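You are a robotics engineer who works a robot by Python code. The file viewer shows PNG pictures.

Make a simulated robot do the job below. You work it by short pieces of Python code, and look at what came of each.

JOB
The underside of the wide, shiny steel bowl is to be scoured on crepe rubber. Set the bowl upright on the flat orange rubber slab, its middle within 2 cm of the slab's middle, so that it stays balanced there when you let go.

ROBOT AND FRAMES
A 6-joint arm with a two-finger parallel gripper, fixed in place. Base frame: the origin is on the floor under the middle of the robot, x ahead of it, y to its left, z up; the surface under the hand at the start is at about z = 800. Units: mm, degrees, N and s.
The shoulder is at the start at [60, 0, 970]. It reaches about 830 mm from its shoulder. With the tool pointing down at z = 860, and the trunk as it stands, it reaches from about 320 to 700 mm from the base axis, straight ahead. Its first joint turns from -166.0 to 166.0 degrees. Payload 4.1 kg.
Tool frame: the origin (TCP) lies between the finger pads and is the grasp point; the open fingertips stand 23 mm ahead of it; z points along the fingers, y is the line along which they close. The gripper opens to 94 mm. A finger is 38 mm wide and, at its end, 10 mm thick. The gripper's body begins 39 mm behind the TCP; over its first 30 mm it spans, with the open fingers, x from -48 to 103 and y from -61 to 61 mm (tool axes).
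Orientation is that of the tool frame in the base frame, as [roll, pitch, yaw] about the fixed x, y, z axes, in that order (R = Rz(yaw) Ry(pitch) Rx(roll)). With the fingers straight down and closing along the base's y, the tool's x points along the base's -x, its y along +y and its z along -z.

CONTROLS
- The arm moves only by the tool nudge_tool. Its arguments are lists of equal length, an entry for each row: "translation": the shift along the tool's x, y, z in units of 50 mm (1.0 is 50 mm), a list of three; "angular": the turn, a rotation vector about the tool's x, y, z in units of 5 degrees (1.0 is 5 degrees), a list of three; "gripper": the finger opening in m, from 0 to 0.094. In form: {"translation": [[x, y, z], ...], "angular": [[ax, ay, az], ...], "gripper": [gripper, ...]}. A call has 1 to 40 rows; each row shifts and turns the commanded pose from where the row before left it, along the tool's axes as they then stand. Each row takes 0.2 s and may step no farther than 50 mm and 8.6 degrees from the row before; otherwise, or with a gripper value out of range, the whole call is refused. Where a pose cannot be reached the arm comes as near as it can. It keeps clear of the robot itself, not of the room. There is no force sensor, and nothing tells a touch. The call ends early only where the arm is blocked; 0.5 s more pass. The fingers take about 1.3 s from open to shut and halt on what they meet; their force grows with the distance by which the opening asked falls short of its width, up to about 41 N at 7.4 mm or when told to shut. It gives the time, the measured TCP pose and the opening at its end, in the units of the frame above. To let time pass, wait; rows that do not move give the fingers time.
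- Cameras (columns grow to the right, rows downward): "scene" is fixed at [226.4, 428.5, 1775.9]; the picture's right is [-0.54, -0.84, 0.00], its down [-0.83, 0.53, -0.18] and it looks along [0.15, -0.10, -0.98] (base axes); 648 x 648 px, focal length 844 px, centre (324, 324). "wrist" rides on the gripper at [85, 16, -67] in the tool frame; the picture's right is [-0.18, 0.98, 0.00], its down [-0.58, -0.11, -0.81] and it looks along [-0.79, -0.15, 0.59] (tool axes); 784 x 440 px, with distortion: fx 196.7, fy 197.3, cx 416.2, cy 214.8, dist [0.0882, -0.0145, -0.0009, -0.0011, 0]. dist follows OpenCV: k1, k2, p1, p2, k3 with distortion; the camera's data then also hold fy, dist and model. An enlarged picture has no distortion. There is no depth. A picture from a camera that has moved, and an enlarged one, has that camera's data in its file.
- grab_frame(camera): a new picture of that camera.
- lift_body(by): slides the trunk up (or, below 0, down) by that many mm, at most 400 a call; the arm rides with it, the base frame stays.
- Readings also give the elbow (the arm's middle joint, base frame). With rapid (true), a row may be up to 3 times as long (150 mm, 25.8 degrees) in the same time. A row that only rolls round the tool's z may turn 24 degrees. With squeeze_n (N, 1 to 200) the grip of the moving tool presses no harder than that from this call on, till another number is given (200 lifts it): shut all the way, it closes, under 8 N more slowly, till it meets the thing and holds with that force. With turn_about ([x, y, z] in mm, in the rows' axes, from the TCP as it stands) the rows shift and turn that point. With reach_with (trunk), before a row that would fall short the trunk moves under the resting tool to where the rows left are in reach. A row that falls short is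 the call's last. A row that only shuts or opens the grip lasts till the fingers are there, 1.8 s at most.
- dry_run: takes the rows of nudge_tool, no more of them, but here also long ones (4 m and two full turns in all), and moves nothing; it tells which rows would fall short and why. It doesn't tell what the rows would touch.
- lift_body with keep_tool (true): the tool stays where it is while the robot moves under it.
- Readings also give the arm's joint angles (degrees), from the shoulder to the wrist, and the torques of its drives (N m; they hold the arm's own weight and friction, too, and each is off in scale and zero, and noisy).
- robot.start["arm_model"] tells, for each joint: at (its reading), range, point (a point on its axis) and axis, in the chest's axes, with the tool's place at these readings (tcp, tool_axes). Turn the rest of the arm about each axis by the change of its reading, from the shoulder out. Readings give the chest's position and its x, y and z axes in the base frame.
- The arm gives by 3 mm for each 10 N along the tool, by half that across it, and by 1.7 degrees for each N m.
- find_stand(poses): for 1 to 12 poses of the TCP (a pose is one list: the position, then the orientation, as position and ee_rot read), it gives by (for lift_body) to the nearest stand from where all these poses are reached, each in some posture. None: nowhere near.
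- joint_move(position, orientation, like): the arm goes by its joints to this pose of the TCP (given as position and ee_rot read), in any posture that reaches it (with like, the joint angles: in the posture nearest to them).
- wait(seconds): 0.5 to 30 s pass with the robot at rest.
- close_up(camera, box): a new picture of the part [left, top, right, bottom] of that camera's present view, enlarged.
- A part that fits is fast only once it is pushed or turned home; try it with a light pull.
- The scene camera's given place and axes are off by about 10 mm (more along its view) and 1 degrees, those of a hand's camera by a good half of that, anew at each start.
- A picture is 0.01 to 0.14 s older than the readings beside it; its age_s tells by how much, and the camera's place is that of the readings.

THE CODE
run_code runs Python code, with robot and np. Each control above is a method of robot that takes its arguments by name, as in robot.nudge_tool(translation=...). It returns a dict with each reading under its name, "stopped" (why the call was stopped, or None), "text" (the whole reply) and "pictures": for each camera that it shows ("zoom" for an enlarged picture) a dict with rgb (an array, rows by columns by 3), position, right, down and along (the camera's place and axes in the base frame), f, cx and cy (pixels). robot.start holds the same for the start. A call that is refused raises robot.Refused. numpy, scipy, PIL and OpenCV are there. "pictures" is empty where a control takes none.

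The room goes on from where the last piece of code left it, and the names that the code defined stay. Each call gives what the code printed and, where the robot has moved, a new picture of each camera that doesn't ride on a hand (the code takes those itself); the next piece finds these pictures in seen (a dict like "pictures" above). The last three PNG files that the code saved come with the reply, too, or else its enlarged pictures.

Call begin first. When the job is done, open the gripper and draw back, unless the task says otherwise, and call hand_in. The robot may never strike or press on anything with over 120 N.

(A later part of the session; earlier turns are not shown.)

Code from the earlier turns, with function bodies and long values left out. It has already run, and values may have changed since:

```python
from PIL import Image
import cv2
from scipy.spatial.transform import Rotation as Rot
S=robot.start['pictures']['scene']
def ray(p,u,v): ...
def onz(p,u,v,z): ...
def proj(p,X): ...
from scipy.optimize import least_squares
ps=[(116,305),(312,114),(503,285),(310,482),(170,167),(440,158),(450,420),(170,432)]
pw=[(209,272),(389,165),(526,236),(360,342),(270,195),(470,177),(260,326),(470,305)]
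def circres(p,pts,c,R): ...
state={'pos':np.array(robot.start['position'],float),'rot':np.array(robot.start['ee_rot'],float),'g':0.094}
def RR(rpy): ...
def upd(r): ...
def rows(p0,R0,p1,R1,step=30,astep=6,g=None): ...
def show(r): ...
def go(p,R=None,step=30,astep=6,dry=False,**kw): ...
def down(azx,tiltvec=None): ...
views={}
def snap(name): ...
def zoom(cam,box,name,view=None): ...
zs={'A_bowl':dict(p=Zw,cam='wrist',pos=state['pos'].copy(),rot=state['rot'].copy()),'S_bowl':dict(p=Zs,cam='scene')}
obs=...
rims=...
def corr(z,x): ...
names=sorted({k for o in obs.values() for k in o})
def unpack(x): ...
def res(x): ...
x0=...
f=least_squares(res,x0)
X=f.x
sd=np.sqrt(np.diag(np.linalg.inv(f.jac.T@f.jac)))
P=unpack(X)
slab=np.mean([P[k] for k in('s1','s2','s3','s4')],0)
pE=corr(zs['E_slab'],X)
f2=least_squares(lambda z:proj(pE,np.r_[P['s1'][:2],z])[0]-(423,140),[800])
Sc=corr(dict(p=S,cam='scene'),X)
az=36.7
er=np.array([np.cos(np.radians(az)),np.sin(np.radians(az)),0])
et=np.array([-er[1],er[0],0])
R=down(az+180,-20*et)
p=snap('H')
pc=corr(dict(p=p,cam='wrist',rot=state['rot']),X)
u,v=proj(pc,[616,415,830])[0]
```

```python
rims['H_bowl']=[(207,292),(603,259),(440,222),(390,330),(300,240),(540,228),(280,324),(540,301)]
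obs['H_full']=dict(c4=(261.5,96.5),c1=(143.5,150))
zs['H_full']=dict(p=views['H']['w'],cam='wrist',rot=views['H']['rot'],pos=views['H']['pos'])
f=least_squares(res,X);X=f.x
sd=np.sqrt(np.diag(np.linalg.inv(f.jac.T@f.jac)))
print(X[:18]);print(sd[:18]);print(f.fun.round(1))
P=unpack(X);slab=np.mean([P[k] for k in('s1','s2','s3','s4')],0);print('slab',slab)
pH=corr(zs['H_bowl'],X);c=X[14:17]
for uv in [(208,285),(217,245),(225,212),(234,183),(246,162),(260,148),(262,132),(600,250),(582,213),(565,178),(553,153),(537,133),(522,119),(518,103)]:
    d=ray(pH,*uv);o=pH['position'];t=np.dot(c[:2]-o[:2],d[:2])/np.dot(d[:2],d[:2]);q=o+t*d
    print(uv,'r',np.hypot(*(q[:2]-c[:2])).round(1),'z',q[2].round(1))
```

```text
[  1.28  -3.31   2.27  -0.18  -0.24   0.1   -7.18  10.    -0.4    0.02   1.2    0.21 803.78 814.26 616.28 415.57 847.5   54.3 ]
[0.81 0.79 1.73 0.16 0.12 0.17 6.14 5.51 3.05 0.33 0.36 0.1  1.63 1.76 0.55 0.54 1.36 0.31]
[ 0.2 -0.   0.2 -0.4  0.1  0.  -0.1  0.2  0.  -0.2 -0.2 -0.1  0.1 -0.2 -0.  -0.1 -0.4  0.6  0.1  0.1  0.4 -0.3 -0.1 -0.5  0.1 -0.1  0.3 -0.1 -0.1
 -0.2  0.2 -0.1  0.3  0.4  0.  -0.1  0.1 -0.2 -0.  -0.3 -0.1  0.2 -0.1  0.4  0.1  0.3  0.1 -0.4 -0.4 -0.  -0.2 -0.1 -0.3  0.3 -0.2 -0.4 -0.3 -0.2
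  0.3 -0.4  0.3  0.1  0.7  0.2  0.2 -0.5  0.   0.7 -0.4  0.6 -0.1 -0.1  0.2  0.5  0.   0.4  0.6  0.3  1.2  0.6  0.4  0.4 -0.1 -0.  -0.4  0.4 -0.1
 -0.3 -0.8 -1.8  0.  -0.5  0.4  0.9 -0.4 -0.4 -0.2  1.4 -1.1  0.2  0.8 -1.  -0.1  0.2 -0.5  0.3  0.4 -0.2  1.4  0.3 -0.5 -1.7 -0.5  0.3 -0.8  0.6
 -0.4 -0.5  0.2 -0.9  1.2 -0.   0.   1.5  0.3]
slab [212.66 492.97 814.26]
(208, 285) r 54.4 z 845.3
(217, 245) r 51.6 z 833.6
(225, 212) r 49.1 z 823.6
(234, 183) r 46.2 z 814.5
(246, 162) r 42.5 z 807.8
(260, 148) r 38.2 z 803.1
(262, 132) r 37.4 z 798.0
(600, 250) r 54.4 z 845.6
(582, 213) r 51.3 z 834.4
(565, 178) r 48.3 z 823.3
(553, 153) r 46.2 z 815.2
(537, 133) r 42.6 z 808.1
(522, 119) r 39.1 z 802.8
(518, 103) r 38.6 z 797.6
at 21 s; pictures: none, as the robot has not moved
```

```python
bowl=X[14:17].copy();Rb=X[17]
az=np.degrees(np.arctan2(bowl[1],bowl[0]-60));er=np.array([np.cos(np.radians(az)),np.sin(np.radians(az)),0]);et=np.array([-er[1],er[0],0])
Rg=down(az-90,-14*et);print(az,Rg.as_matrix())
G=bowl-er*50.8-[0,0,5];zg=Rg.apply([0,0,1]);print(G)
go([505,335,930],down(az+180,-10*et))
state['g']=0.036
go(G-zg*75,Rg,dry=True)
go([520,343,930],Rg)
go(G-zg*50,Rg,step=15)
p=snap('I')
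pc=corr(dict(p=p,cam='wrist',rot=state['rot']),X)
u,v=proj(pc,G)[0];print(u,v)
z=zoom('wrist',[u-170,max(0,v-80),u+130,v+100],'I_bowl')
def circ(c,R):
    a=np.linspace(0,2*np.pi,48,endpoint=False);return c+R*np.c_[np.cos(a),np.sin(a),0*a]
def overlay(name,pts):
    pc=corr(zs[name],X);im=pc['rgb'].copy()
    for u,v in proj(pc,pts):cv2.circle(im,(int(round(u)),int(round(v))),1,(255,0,0),-1)
    Image.fromarray(im).save(name+'.png')
overlay('I_bowl',np.r_[circ(bowl,Rb),[G]])
```

```text
36.76165618693754 [[ 0.6  -0.78  0.19]
 [-0.8  -0.58  0.14]
 [-0.   -0.24 -0.97]]
[575.58 385.17 842.5 ]
t 21.5 pos [504.9, 333.2, 930.1] rot [179.7, 10.3, -143.3] gap 94.0 stopped None 
  q [-36.8, 33.6, 0.0, 80.5, 0.4, 55.6, -0.2] tau [1.06, -15.25, 0.43, -7.26, 0.1, -0.21, 0.13] chest [0.4, -0.2, 969.9]
  err [-0.1 -1.8  0.1] [ 0.42 -0.06 -0.01]
every row is in reach
t 25.1 pos [521.7, 343.5, 931.7] rot [-165.8, -0.4, -53.0] gap 35.8 stopped None 
  q [-36.8, 35.1, 0.0, 78.6, -0.4, 52.2, -90.1] tau [0.35, -16.35, 0.52, -6.78, 0.02, -0.44, 0.16] chest [0.4, -0.1, 969.9]
  err [1.7 0.5 1.7] [-0.2  -0.4   0.24]
t 26.5 pos [565.3, 377.6, 889.7] rot [-166.3, 0.2, -53.4] gap 35.8 stopped None 
  q [-36.7, 49.5, 0.0, 60.8, 0.0, 55.9, -89.8] tau [0.81, -18.79, 0.57, -6.71, 0.07, -0.38, 0.09] chest [0.3, -0.2, 970.0]
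  err [-0.6 -0.3 -1.3] [-0.02  0.36 -0.16]
419.52170584973317 153.7475460034699
at 26 s; pictures: scene, w_I.png, I_bowl.png
```

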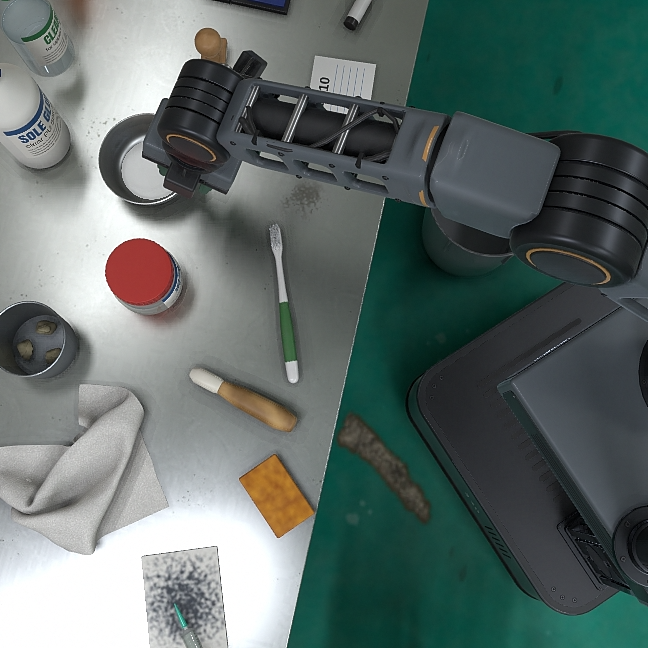

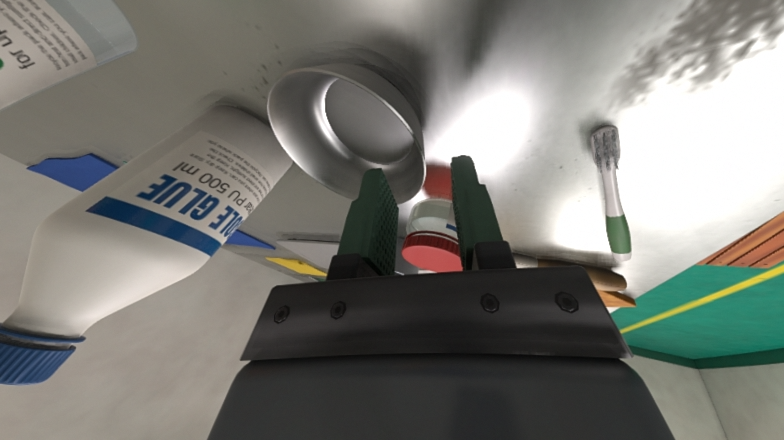

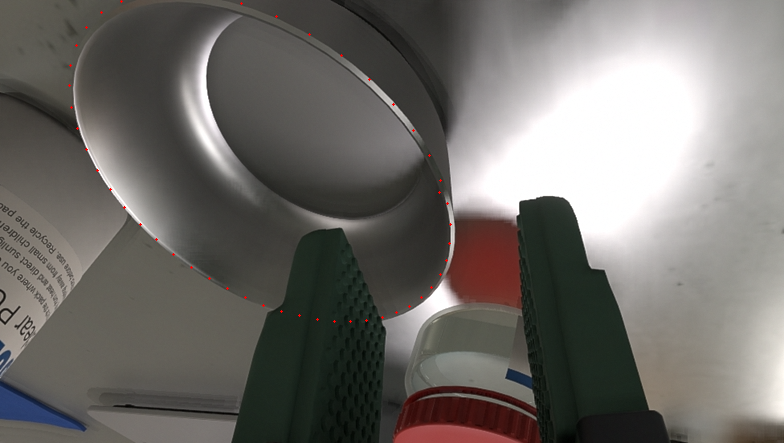

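```python
go(G,Rg,step=8)
p=snap('J')
z=zoom('wrist',[250,70,520,280],'J_bowl')
overlay('J_bowl',np.r_[circ(bowl,Rb),[G]])
```

```text
t 28.3 pos [575.4, 385.8, 842.7] rot [-166.3, 0.2, -53.4] gap 35.8 stopped None 
  q [-36.8, 55.9, 0.0, 57.5, 0.0, 52.9, -89.7] tau [0.19, -20.44, 0.38, -7.1, 0.04, -0.4, 0.14] chest [0.3, -0.2, 969.9]
  err [-0.2  0.6  0.2] [-0.02  0.36 -0.16]
at 28 s; pictures: scene, w_J.png, J_bowl.png
```

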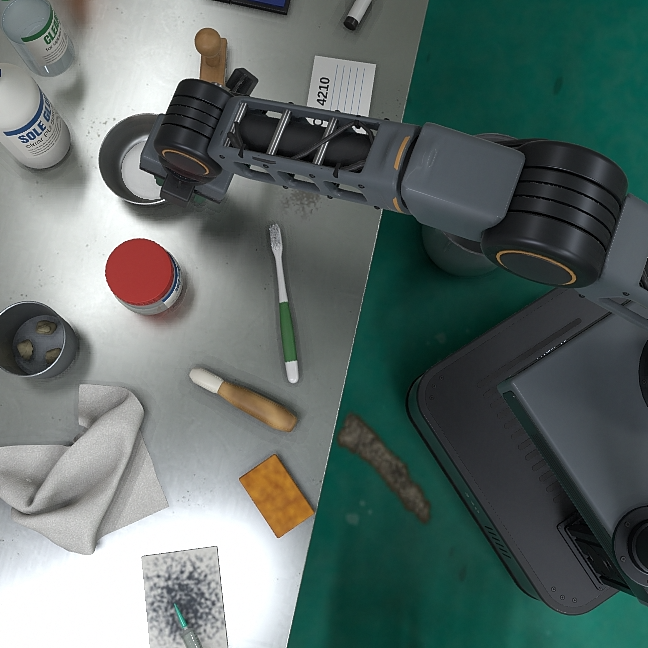

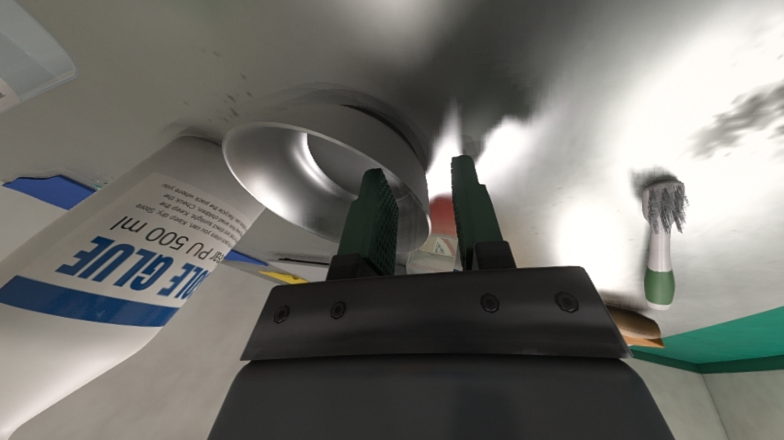

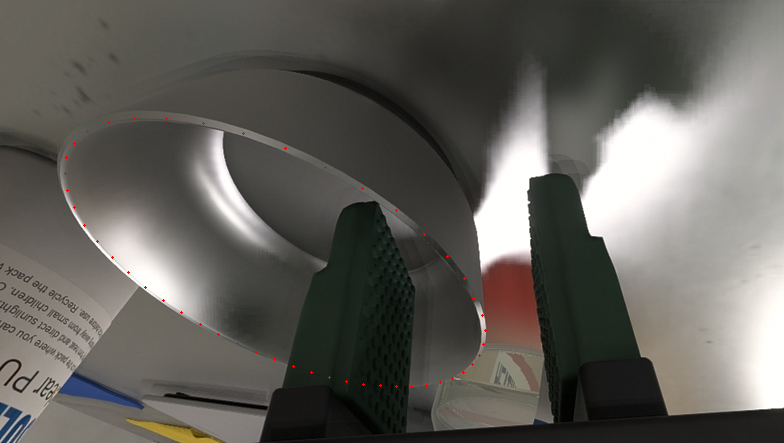

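```python
gs=[0.030,0.025,0.020,0.016,0.012,0.008,0.004,0.0,0.0,0.0,0.0]
r=upd(robot.nudge_tool(translation=[[0,0,0]]*len(gs),angular=[[0,0,0]]*len(gs),gripper=gs));state['g']=0.0;show(r)
p=snap('K')
z=zoom('wrist',[200,70,500,280],'K_bowl')
overlay('K_bowl',np.r_[circ(bowl,Rb),[G]])
```

```text
t 31.9 pos [576.2, 386.3, 842.3] rot [-165.5, 0.2, -53.5] gap 6.4 stopped None 
  q [-36.7, 55.5, 0.0, 58.2, 0.2, 51.8, -90.0] tau [0.24, -17.93, 0.37, -6.31, 0.14, -0.11, 0.09] chest [0.3, -0.3, 969.9]
at 32 s; pictures: scene, w_K.png, K_bowl.png
```

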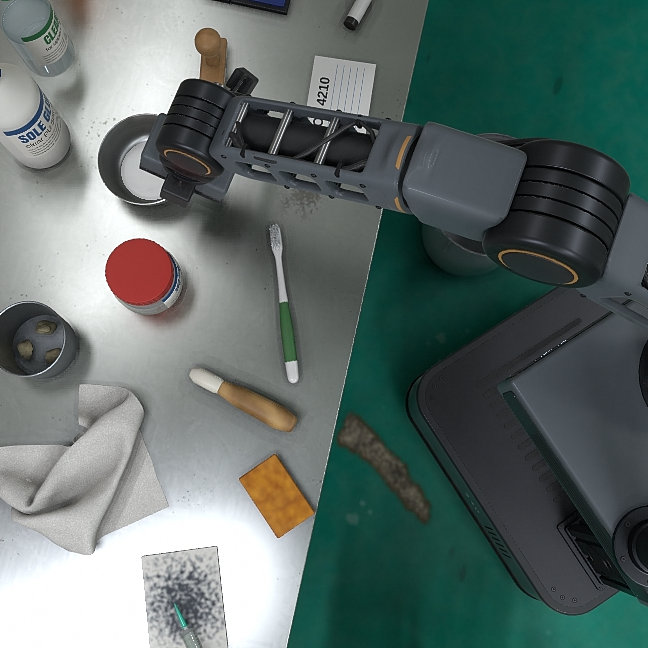

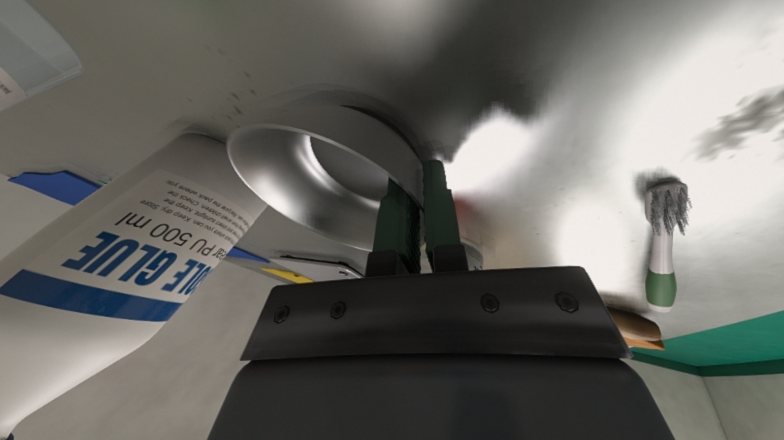

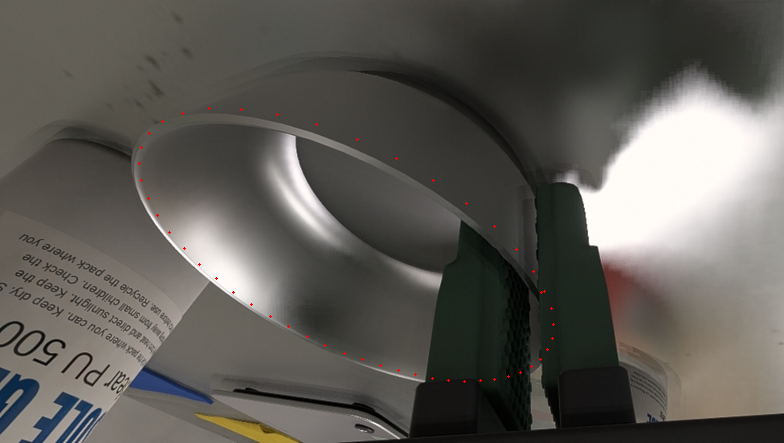

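```python
go(state['pos']+[0,0,30],None,step=6)
p=snap('L')
z=zoom('wrist',[200,70,500,280],'L_bowl')
z=zoom('scene',[70,85,230,245],'L_scene')
```

```text
t 33.3 pos [575.9, 386.7, 871.7] rot [-166.0, 0.2, -53.3] gap 6.3 stopped None 
  q [-36.8, 53.7, 0.0, 56.3, 0.1, 56.0, -89.9] tau [0.68, -20.02, 0.26, -7.12, 0.1, -0.3, 0.12] chest [0.4, -0.1, 969.9]
  err [-0.3  0.4 -0.6] [-0.3  0.4  0.2]
at 33 s; pictures: scene, w_L.png, L_bowl.png, L_scene.png
```

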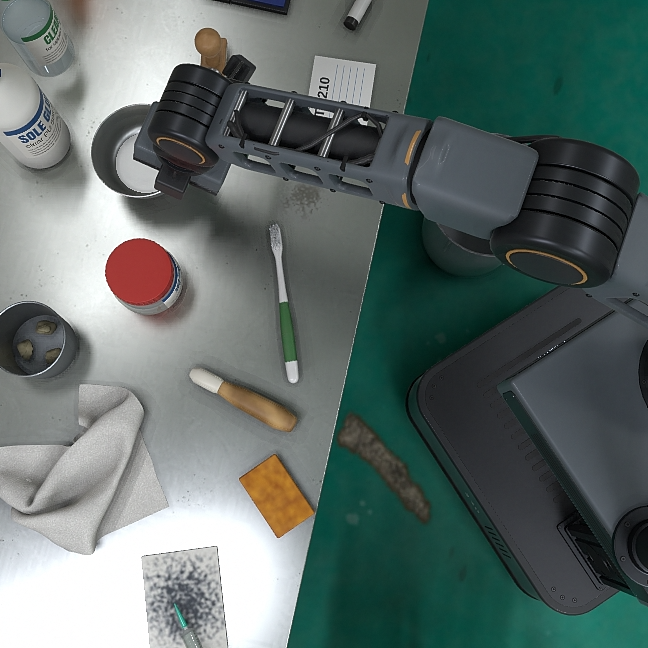

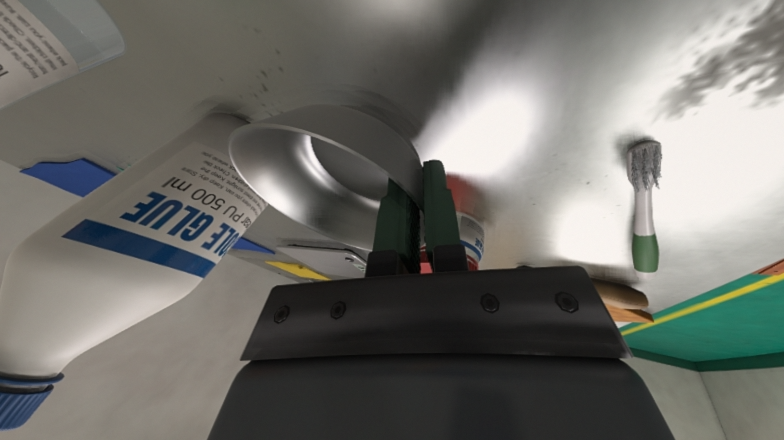

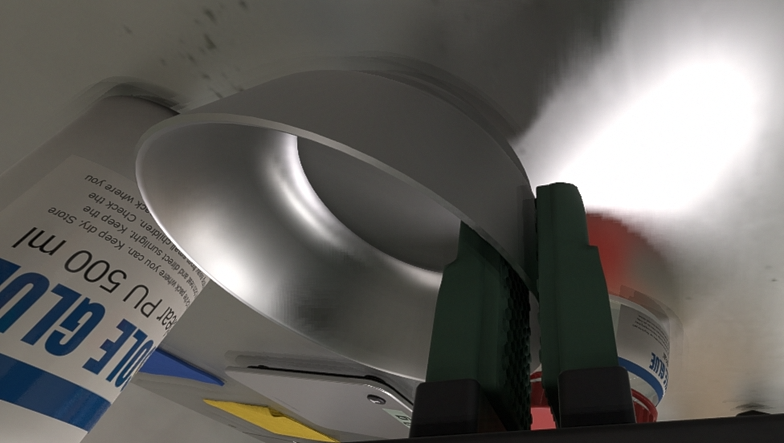

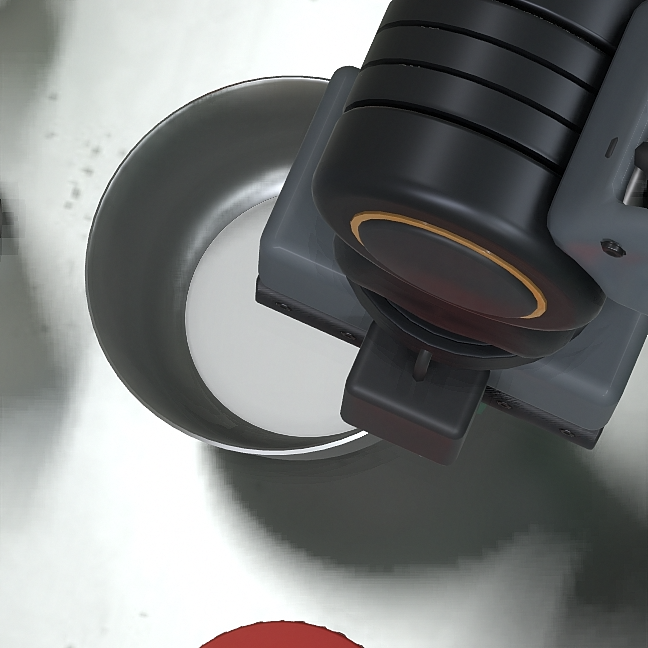

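```python
for n,box in(('L_bowl',(120,50,560,400)),('J_bowl',(50,50,490,400))):
    im=zs[n]['p']['rgb'][box[1]:box[3],box[0]:box[2]].astype(float)
    im=(255*(im/255)**0.6).astype(np.uint8)
    Image.fromarray(im).resize((880,700),Image.BICUBIC).save('e_'+n+'.png')
```

```text
at 33 s; pictures: e_L_bowl.png, e_J_bowl.png
```

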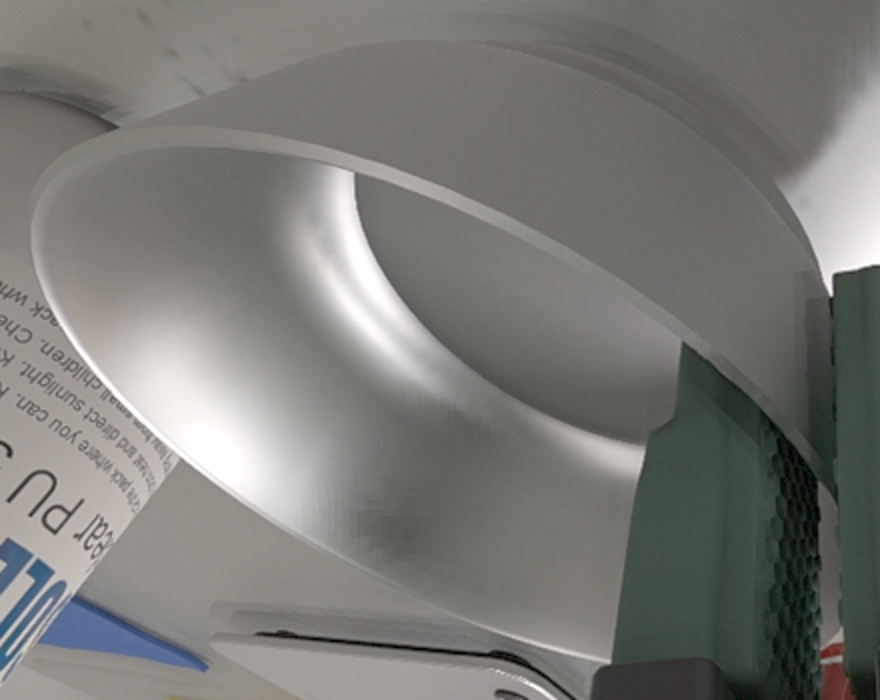

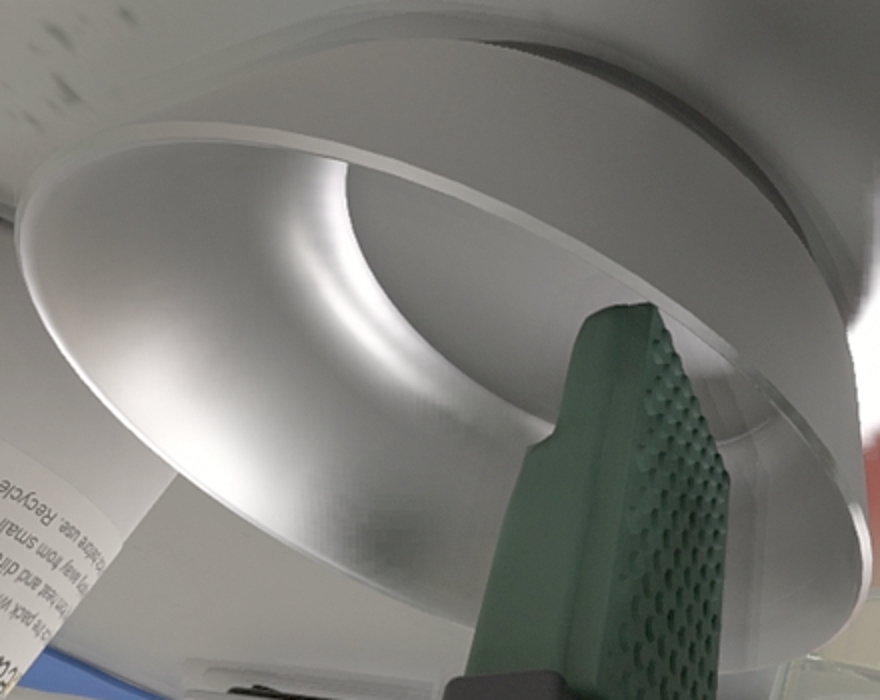

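```python
def cv(pts,o):return [(o[0]+(u+.5)/2-.5,o[1]+(v+.5)/2-.5) for u,v in pts]
rimL=cv([(31,230),(45,170),(120,131),(180,126),(280,137),(400,170),(500,211),(600,268),(680,324),(760,396),(830,487),(50,305),(100,385),(180,463),(280,530),(400,592),(500,630),(600,659)],(120,50))
rimJ=cv([(15,235),(40,167),(120,126),(190,121),(280,131),(400,163),(500,201),(600,256),(700,323),(790,403),(855,495),(873,570),(40,320),(100,403),(180,475),(280,539),(400,597),(470,626),(800,659),(850,620)],(50,50))
flL=cv([(354,190),(365,250),(400,310),(460,367),(530,410),(600,437),(640,443)],(120,50))
flJ=cv([(346,185),(356,245),(395,310),(460,372),(545,422),(740,441)],(50,50))
def cres(p,pts,c,n,R):
    o=[]
    for u,v in pts:
        d=ray(p,u,v);t=np.dot(c-p['position'],n)/np.dot(d,n);o.append(np.linalg.norm(p['position']+t*d-c)-R)
    return o
def nrm(a):return np.r_[a,1]/np.linalg.norm(np.r_[a,1])
Ro=55.2
pJ=corr(zs['J_bowl'],X);pL=corr(zs['L_bowl'],X)
fJ=least_squares(lambda x:cres(pJ,rimJ,x[:3],nrm(x[3:5]),Ro)+cres(pJ,flJ,x[:3]-x[5]*nrm(x[3:5]),nrm(x[3:5]),x[6]),np.r_[bowl,0,0,38,37])
print(fJ.x,np.degrees(fJ.x[3:5]),fJ.fun.round(1))
h,Rf=fJ.x[5:7]
fL=least_squares(lambda x:cres(pL,rimL,x[:3],nrm(x[3:5]),Ro)+cres(pL,flL,x[:3]-h*nrm(x[3:5]),nrm(x[3:5]),Rf),np.r_[bowl+[0,0,30],0,0])
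print(fL.x,np.degrees(fL.x[3:5]),fL.fun.round(1))
for nm,ff in(('J',fJ),('L',fL)):
    z=zs[nm+'_bowl'];R=RR(z['rot'])
    print(nm,'centre in tool',R.inv().apply(ff.x[:3]-z['pos']),'normal',R.inv().apply(nrm(ff.x[3:5]))*57.3,'tilt r,t',np.degrees(nrm(ff.x[3:5])@er),np.degrees(nrm(ff.x[3:5])@et))
```

```text
[616.82 415.27 847.59  -0.01   0.01  37.27  36.84] [-0.41  0.42] [-0.5 -0.2  0.2  0.3  0.3  0.2  0.3 -0.1 -0.2 -0.1 -0.2 -0.2 -0.4  0.5  1.2  0.3 -1.1 -0.2  0.4 -0.6 -0.4 -0.2 -0.2 -0.1  0.1  0.8]
[616.77 417.85 877.16   0.01   0.02] [0.46 1.07] [-1.  -0.1  0.2  0.3  0.3  0.3  0.3 -0.1 -0.3 -0.7 -0.9 -1.1  0.1  1.3  0.7  0.1 -0.6  0.6 -0.9 -0.5  0.1 -0.1 -0.5 -0.4 -1.1]
J centre in tool [  1.02 -50.54   7.28] normal [ -0.78 -13.49 -55.68] tilt r,t -0.07854595221232241 0.5770073246023678
L centre in tool [ -0.57 -51.18   7.13] normal [ -0.78 -14.84 -55.34] tilt r,t 1.0141119728146712 0.5838380919518302
at 33 s; pictures: none, as the robot has not moved
```

```python
RL=RR(zs['L_bowl']['rot']);cT=RL.inv().apply(fL.x[:3]-zs['L_bowl']['pos'])
nT=RL.inv().apply(nrm(fL.x[3:5]))
# remove the bias seen in the control view J
RJ=RR(zs['J_bowl']['rot']);nT=nT-(RJ.inv().apply(nrm(fJ.x[3:5]))-RJ.inv().apply([0,0,1]))*0.7;nT/=np.linalg.norm(nT)
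def level(azd):
    e=np.array([np.cos(np.radians(azd)),np.sin(np.radians(azd)),0]);t=np.array([-e[1],e[0],0])
    R=down(azd-90,-15*t);n=R.apply(nT);ax=np.cross(n,[0,0,1])
    return Rot.from_rotvec(ax)*R
azs=np.degrees(np.arctan2(slab[1],slab[0]-60));Rp=level(azs);print(azs,Rp.as_euler('xyz',degrees=True))
rimz=847.6+10.5
Pp=np.r_[slab[:2],rimz]-Rp.apply(cT);print('place TCP',Pp)
go(state['pos']-er*15+[0,0,85],level(az),step=15)
mid=np.r_[60+520*np.cos(np.radians(54)),520*np.sin(np.radians(54)),957]
go(mid,level(54),step=20,astep=3)
go(np.r_[Pp[:2],950],Rp,step=20,astep=3)
go(Pp+[0,0,35],Rp,step=12)
p=snap('M')
z=zoom('wrist',[200,70,500,280],'M_bowl')
slabpts=np.concatenate([np.linspace(P[a],P[b],12) for a,b in(('s1','s2'),('s2','s3'),('s3','s4'),('s4','s1'))])
overlay('M_bowl',slabpts)
```

```text
72.79401688369876 [-164.93    0.38  -17.21]
place TCP [197.99 443.83 851.68]
t 34.9 pos [563.5, 378.4, 956.8] rot [-165.0, -0.1, -53.3] gap 6.3 stopped None 
  q [-36.8, 45.1, 0.0, 57.1, 0.0, 62.7, -89.8] tau [0.74, -18.04, 0.19, -8.12, 0.06, -0.39, 0.11] chest [0.5, -0.1, 969.9]
  err [-0.4  0.7  0.1] [-0.43 -0.23 -0.06]
t 37.4 pos [366.5, 418.9, 960.3] rot [-165.1, 0.8, -36.0] gap 6.3 stopped None 
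  q [-53.6, 22.7, 0.0, 93.1, 1.2, 49.2, -91.0] tau [0.96, -13.5, 0.64, -7.88, 0.15, -0.33, 0.13] chest [0.4, -0.1, 969.9]
  err [ 0.9 -1.8  3.3] [0.11 0.44 0.  ]
t 39.6 pos [196.9, 443.1, 947.7] rot [-164.9, 0.0, -17.2] gap 6.3 stopped None 
  q [-72.8, 14.2, 0.0, 107.4, 0.0, 43.3, -90.0] tau [0.57, -11.97, 0.4, -6.84, 0.03, -0.37, 0.14] chest [0.4, -0.1, 969.9]
  err [-1.1 -0.7 -2.3] [-0.08 -0.37  0.01]
t 41.2 pos [196.6, 445.3, 885.3] rot [-165.0, 0.6, -17.1] gap 6.3 stopped None 
  q [-72.5, 20.1, 0.0, 110.9, 1.2, 33.8, -91.2] tau [0.69, -12.67, 0.06, -6.39, 0.04, -0.4, 0.18] chest [0.4, -0.1, 969.9]
  err [-1.4  1.5 -1.4] [-0.    0.23  0.11]
at 41 s; pictures: scene, w_M.png, M_bowl.png
```

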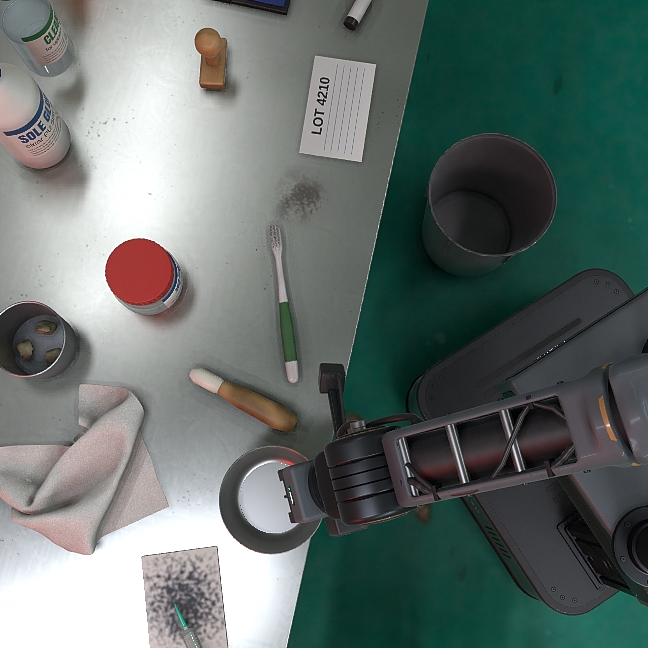

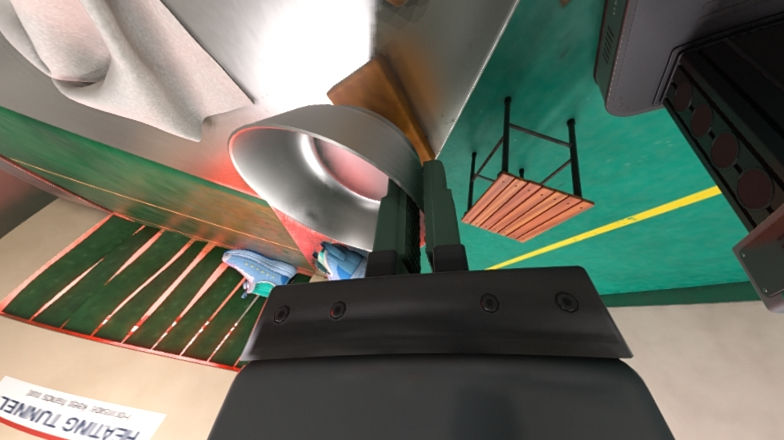

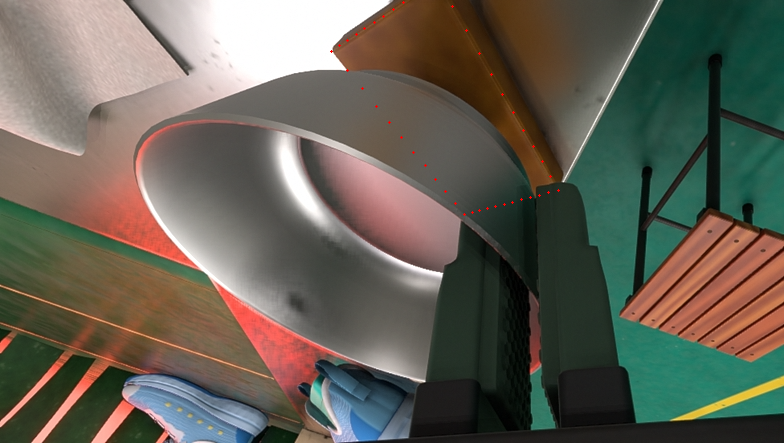

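```python
go(Pp+[0,0,7],Rp,step=6)
def rel(d,n=1):
    t=(RR(state['rot']).inv().apply(np.array(d,float))/50/n).tolist()
    r=upd(robot.nudge_tool(translation=[t]*n,angular=[[0,0,0]]*n,gripper=[state['g']]*n));show(r);return r
print(Pp)
for i in range(3):
    rel([0,0,-1.5])
p=snap('N')
z=zoom('wrist',[200,70,500,280],'N_bowl')
overlay('N_bowl',slabpts)
```

```text
t 42.6 pos [199.1, 442.0, 859.0] rot [-165.0, 0.6, -17.1] gap 6.3 stopped None 
  q [-72.3, 23.0, 0.0, 112.1, 1.4, 29.8, -91.7] tau [0.63, -12.8, 0.56, -6.17, 0.04, -0.5, 0.25] chest [0.4, -0.1, 969.9]
  err [ 1.1 -1.8  0.3] [-0.    0.23  0.11]
[197.99 443.83 851.68]
t 43.1 pos [199.0, 443.3, 858.1] rot [-165.0, 0.6, -17.1] gap 6.3 stopped None 
  q [-72.3, 23.1, 0.0, 112.2, 1.4, 29.6, -91.7] tau [1.06, -13.08, 0.46, -6.02, 0.08, -0.42, 0.12] chest [0.4, -0.0, 969.9]
t 43.6 pos [199.7, 444.5, 857.3] rot [-165.0, 0.6, -17.1] gap 6.3 stopped None 
  q [-72.3, 23.3, 0.0, 112.2, 1.4, 29.3, -91.7] tau [0.55, -12.88, 0.52, -5.89, 0.11, -0.4, 0.09] chest [0.4, -0.0, 969.9]
t 44.1 pos [199.2, 444.3, 854.9] rot [-164.9, 0.6, -17.1] gap 6.3 stopped None 
  q [-72.3, 23.5, 0.0, 112.2, 1.4, 29.1, -91.7] tau [0.62, -12.5, 0.41, -6.0, 0.08, -0.42, 0.13] chest [0.4, -0.0, 969.9]
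at 44 s; pictures: scene, w_N.png, N_bowl.png
```

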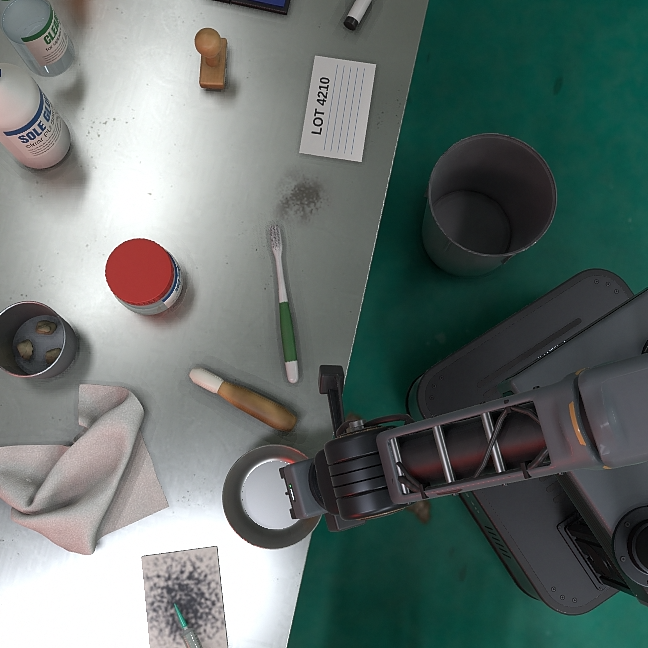

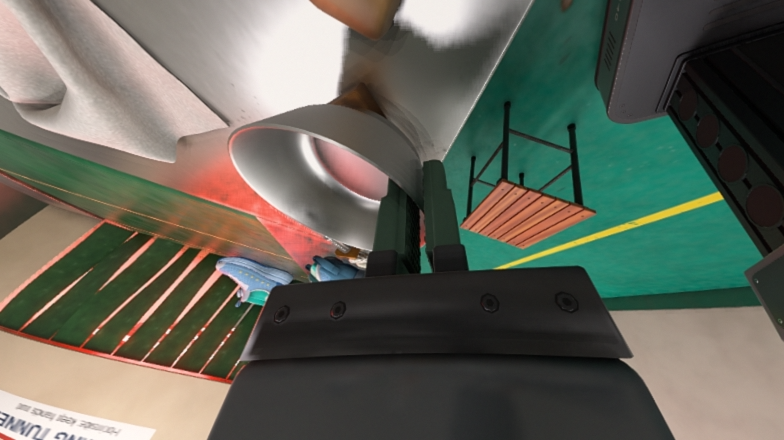

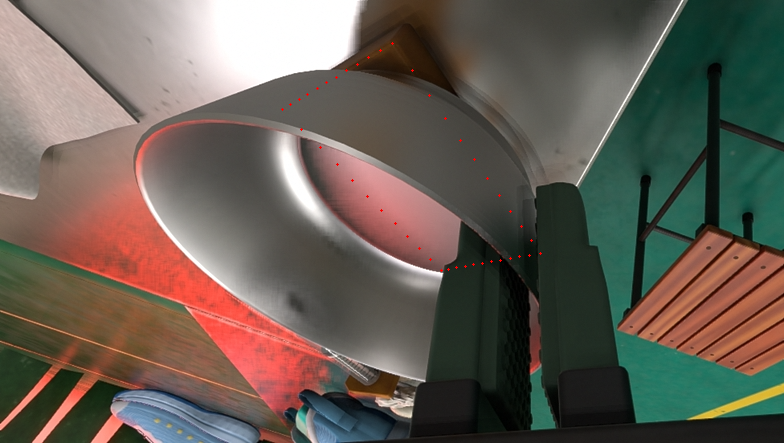

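```python
for i in range(7):
    r=rel([0,0,-1.2])
    tau=r['joint torques']
    if tau[1]>-11.6 or tau[5]>-0.15 or r['position'][2]<849.5:break
```

```text
t 44.6 pos [199.1, 444.3, 854.4] rot [-164.7, 0.6, -17.1] gap 6.3 stopped None 
  q [-72.3, 23.6, 0.0, 112.3, 1.4, 28.8, -91.6] tau [0.48, -12.55, 0.22, -5.65, 0.05, -0.31, 0.18] chest [0.3, -0.3, 970.0]
t 44.8 pos [198.6, 443.8, 854.3] rot [-164.6, 0.6, -17.1] gap 6.3 stopped None 
  q [-72.3, 23.6, 0.0, 112.4, 1.3, 28.6, -91.6] tau [0.58, -11.2, 0.4, -5.23, -0.01, -0.43, 0.2] chest [0.3, -0.3, 970.0]
at 45 s; pictures: scene
```

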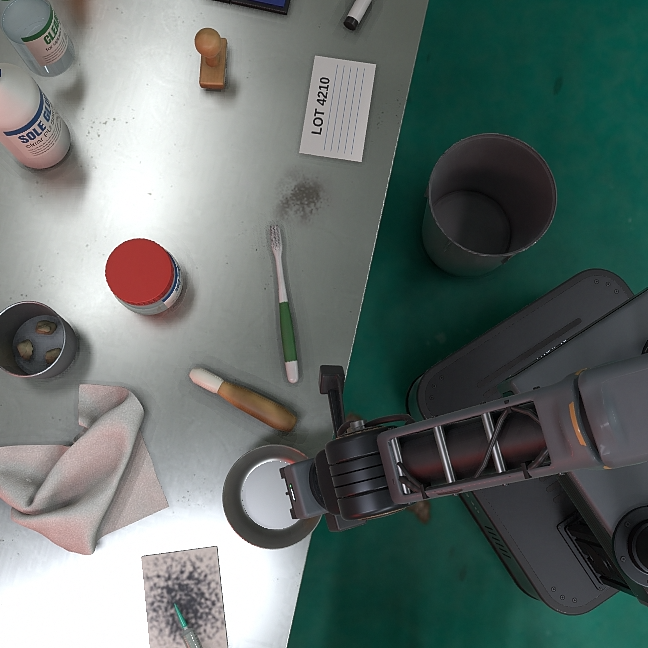

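```python
gs=[0.004,0.004,0.008,0.008,0.008,0.012,0.012,0.016,0.020,0.024,0.028,0.032,0.032,0.032]
r=upd(robot.nudge_tool(translation=[[0,0,0]]*len(gs),angular=[[0,0,0]]*len(gs),gripper=gs));state['g']=0.032;show(r)
r=upd(robot.wait(seconds=1))
p=snap('O')
z=zoom('wrist',[200,70,500,280],'O_bowl')
overlay('O_bowl',np.r_[slabpts,circ(np.r_[slab[:2],859.5],Rb)])
```

```text
t 48.0 pos [198.9, 443.7, 853.5] rot [-164.6, 0.6, -17.1] gap 31.5 stopped None 
  q [-72.3, 23.7, 0.0, 112.5, 1.3, 28.4, -91.6] tau [0.64, -12.71, 0.56, -6.02, 0.11, -0.39, 0.15] chest [0.4, -0.1, 969.9]
at 49 s; pictures: scene, w_O.png, O_bowl.png
```

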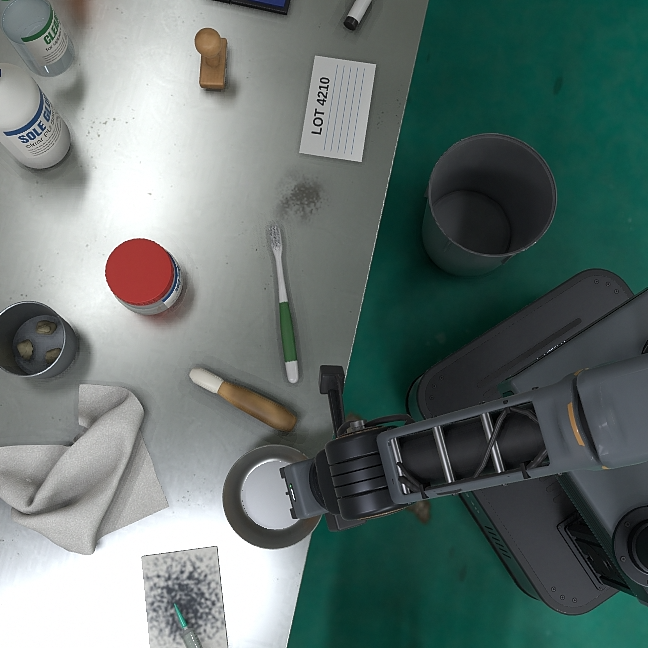

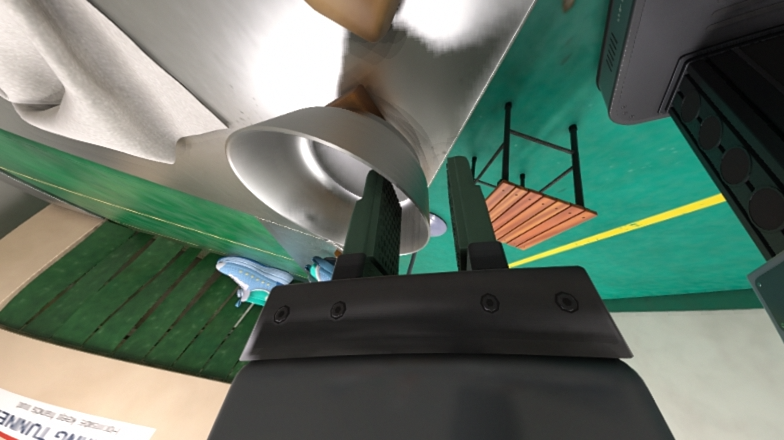

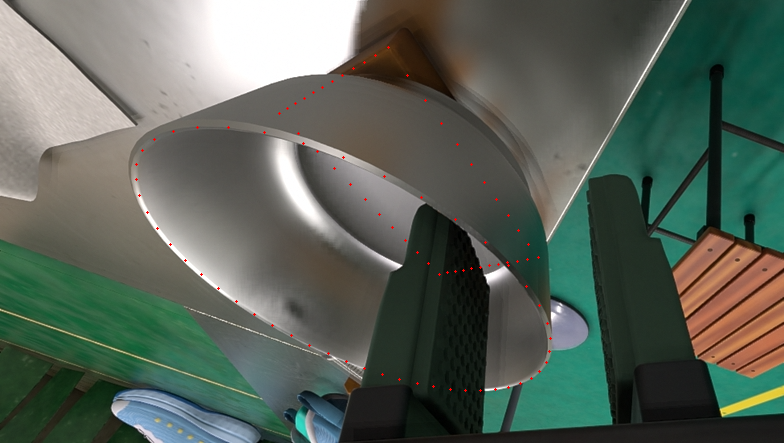

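```python
zg=RR(state['rot']).apply([0,0,1])
go(state['pos']-zg*55,None,step=8)
go(state['pos']+[0,0,60],None,step=20)
state['g']=0.094
go([345,345,950],down(305))
r=upd(robot.wait(seconds=3))
p=snap('Q')
pc=corr(dict(p=p,cam='wrist',rot=state['rot']),X)
u,v=proj(pc,np.r_[slab[:2],835])[0];print(u,v)
zoom('wrist',[u-60,v-35,u+60,v+35],'Q_bowl')
zoom('scene',[200,420,360,580],'Q_scene')
overlay('Q_scene',np.r_[slabpts,circ(np.r_[slab[:2],859.5],Rb)])
```

```text
t 50.8 pos [194.7, 429.3, 906.2] rot [-164.5, 0.5, -17.1] gap 31.5 stopped None 
  q [-72.3, 15.5, 0.0, 113.6, 1.1, 35.4, -91.3] tau [0.86, -11.4, 0.3, -6.48, 0.17, -0.34, 0.06] chest [0.3, -0.2, 969.9]
  err [-0.3 -0.1 -0.4] [0. 0. 0.]
t 51.8 pos [195.9, 429.6, 966.2] rot [-164.5, 0.5, -17.1] gap 31.5 stopped None 
  q [-72.3, 10.3, 0.0, 109.0, 0.9, 45.2, -91.1] tau [0.71, -10.15, 0.24, -7.06, 0.07, -0.35, 0.13] chest [0.4, -0.1, 969.9]
  err [1.2 0.3 0. ] [0. 0. 0.]
t 53.7 pos [343.1, 345.8, 951.2] rot [179.8, 0.0, -55.1] gap 93.9 stopped None 
  q [-50.5, 18.5, 0.0, 99.5, 0.0, 62.3, -74.3] tau [0.54, -11.9, 0.43, -6.4, -0.02, -0.18, 0.18] chest [0.3, -0.1, 969.9]
  err [-1.9  0.8  1.2] [-0.11  0.16 -0.1 ]
453.9858128296297 223.7561674157789
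at 57 s; pictures: scene, w_Q.png, Q_bowl.png, Q_scene.png
```

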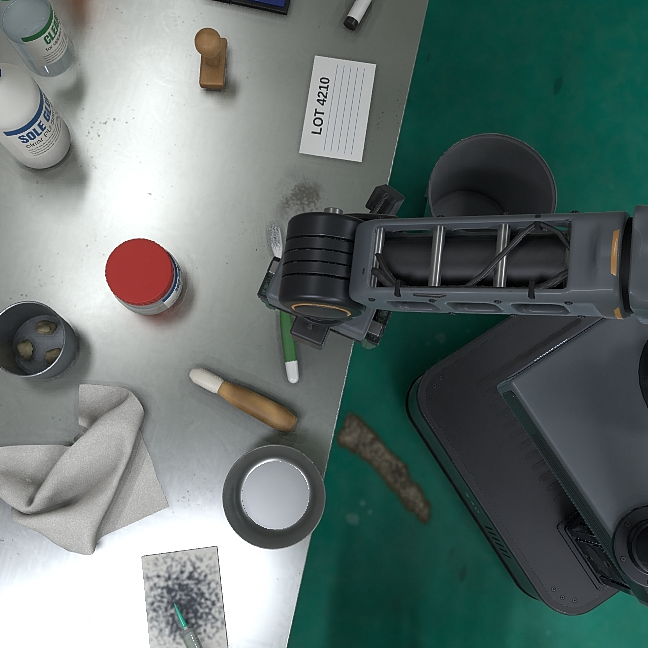

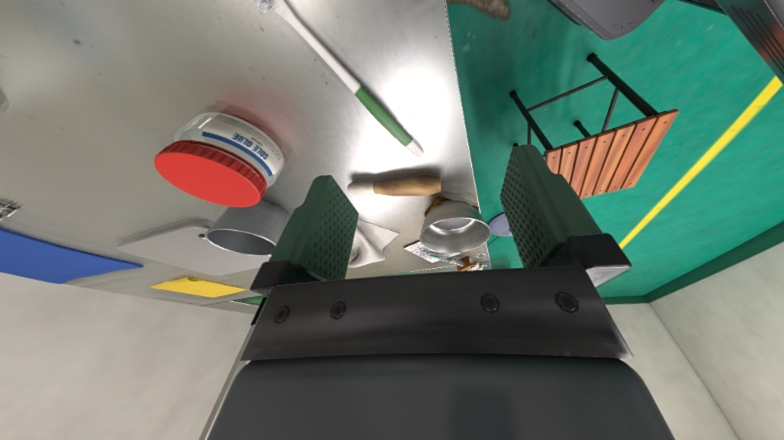

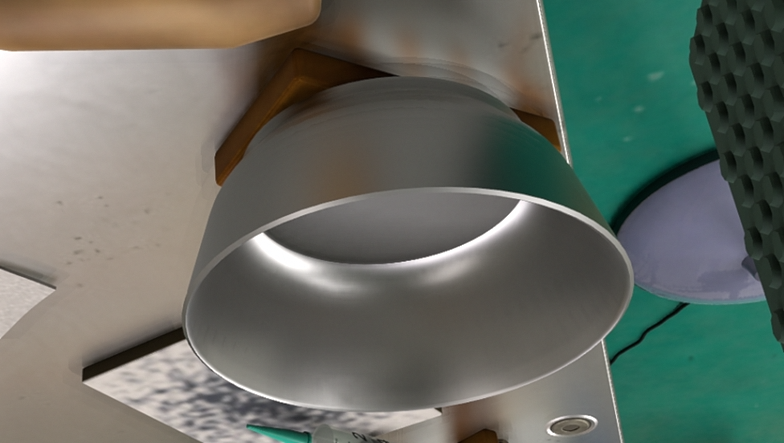

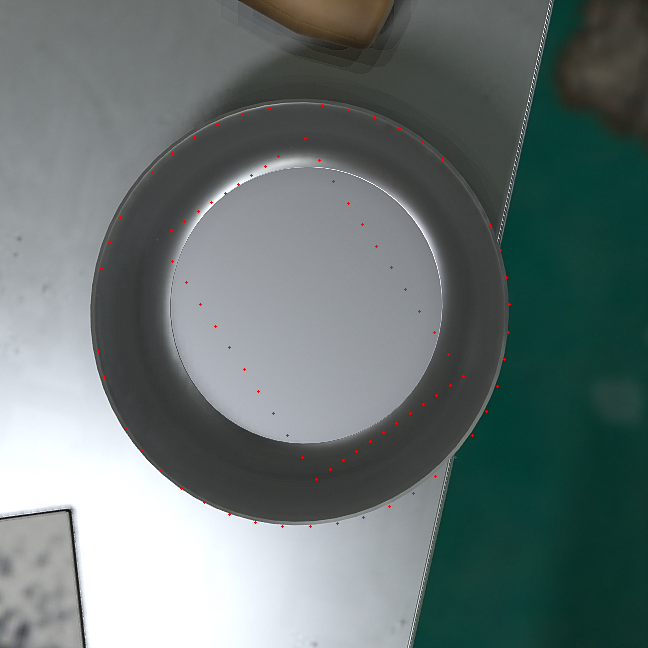

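```python
pq=corr(zs['Q_scene'],X);pw2=corr(zs['Q_bowl'],X)
rs=[(91,312),(300,100),(509,312),(300,524)];rw=[(183,320),(440,188),(634,280),(370,411),(260,229),(560,203),(250,393),(560,366)]
ff=least_squares(lambda x:cres(pq,rs,x[:3],nrm(x[3:5]),x[5])+cres(pw2,rw,x[:3],nrm(x[3:5]),x[5]),np.r_[slab[:2],859,0,0,55])
print('rim',ff.x,'tilt',np.degrees(ff.x[3:5]),'offset',ff.x[:2]-slab[:2])
for k,uv in dict(s1=(303,76),s2=(217,184)).items():print(k,onz(pw2,*uv,slab[2]),P[k])
a=robot.close_up(camera='scene',box=[200,420,360,580])['pictures']['zoom']['rgb']
r=upd(robot.wait(seconds=5))
b=robot.close_up(camera='scene',box=[200,420,360,580])['pictures']['zoom']['rgb']
g=lambda im:cv2.cvtColor(im,cv2.COLOR_RGB2GRAY).astype(np.float32)[80:545,70:530]
print('shift px',cv2.phaseCorrelate(g(a),g(b)))
s=robot.grab_frame(camera='scene')['pictures']['scene']['rgb']
Image.fromarray(np.hstack([S['rgb'],s])).save('cmp.png')
```

```text
rim [214.87 493.71 861.3   -0.01  -0.01  54.71] tilt [-0.79 -0.32] offset [2.21 0.74]
s1 [252.78 471.43 814.26] [252.47 469.79 814.26]
s2 [251.92 520.96 814.26] [251.06 518.73 814.26]
shift px ((-0.00041550027569314807, 0.0004274136963147157), 0.9959717541767491)
at 62 s; pictures: scene, cmp.png
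```

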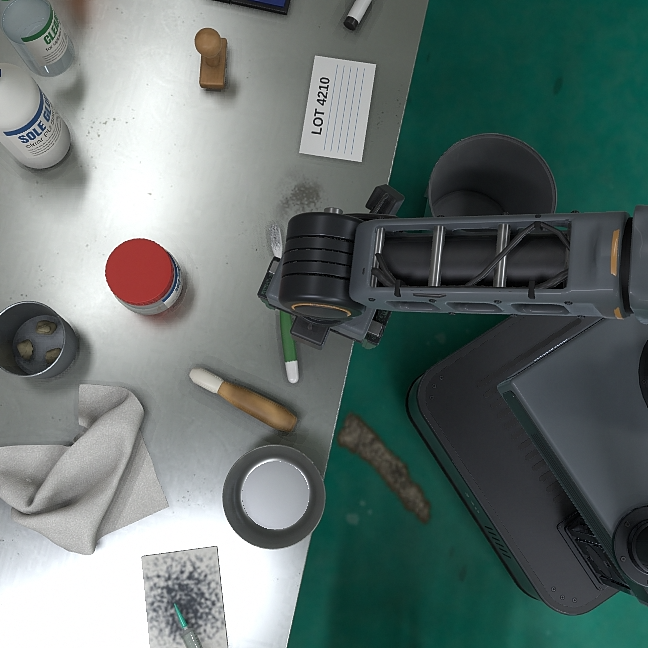

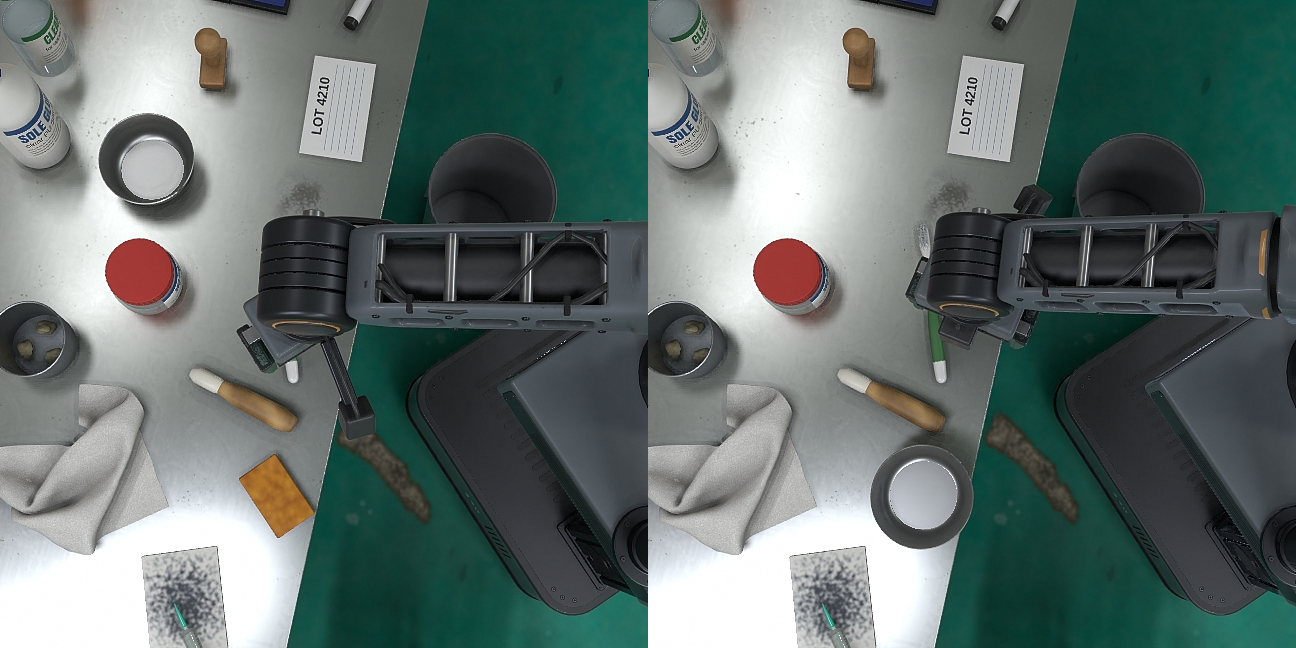

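Request:
hand_in()

```text
Handed in.
```

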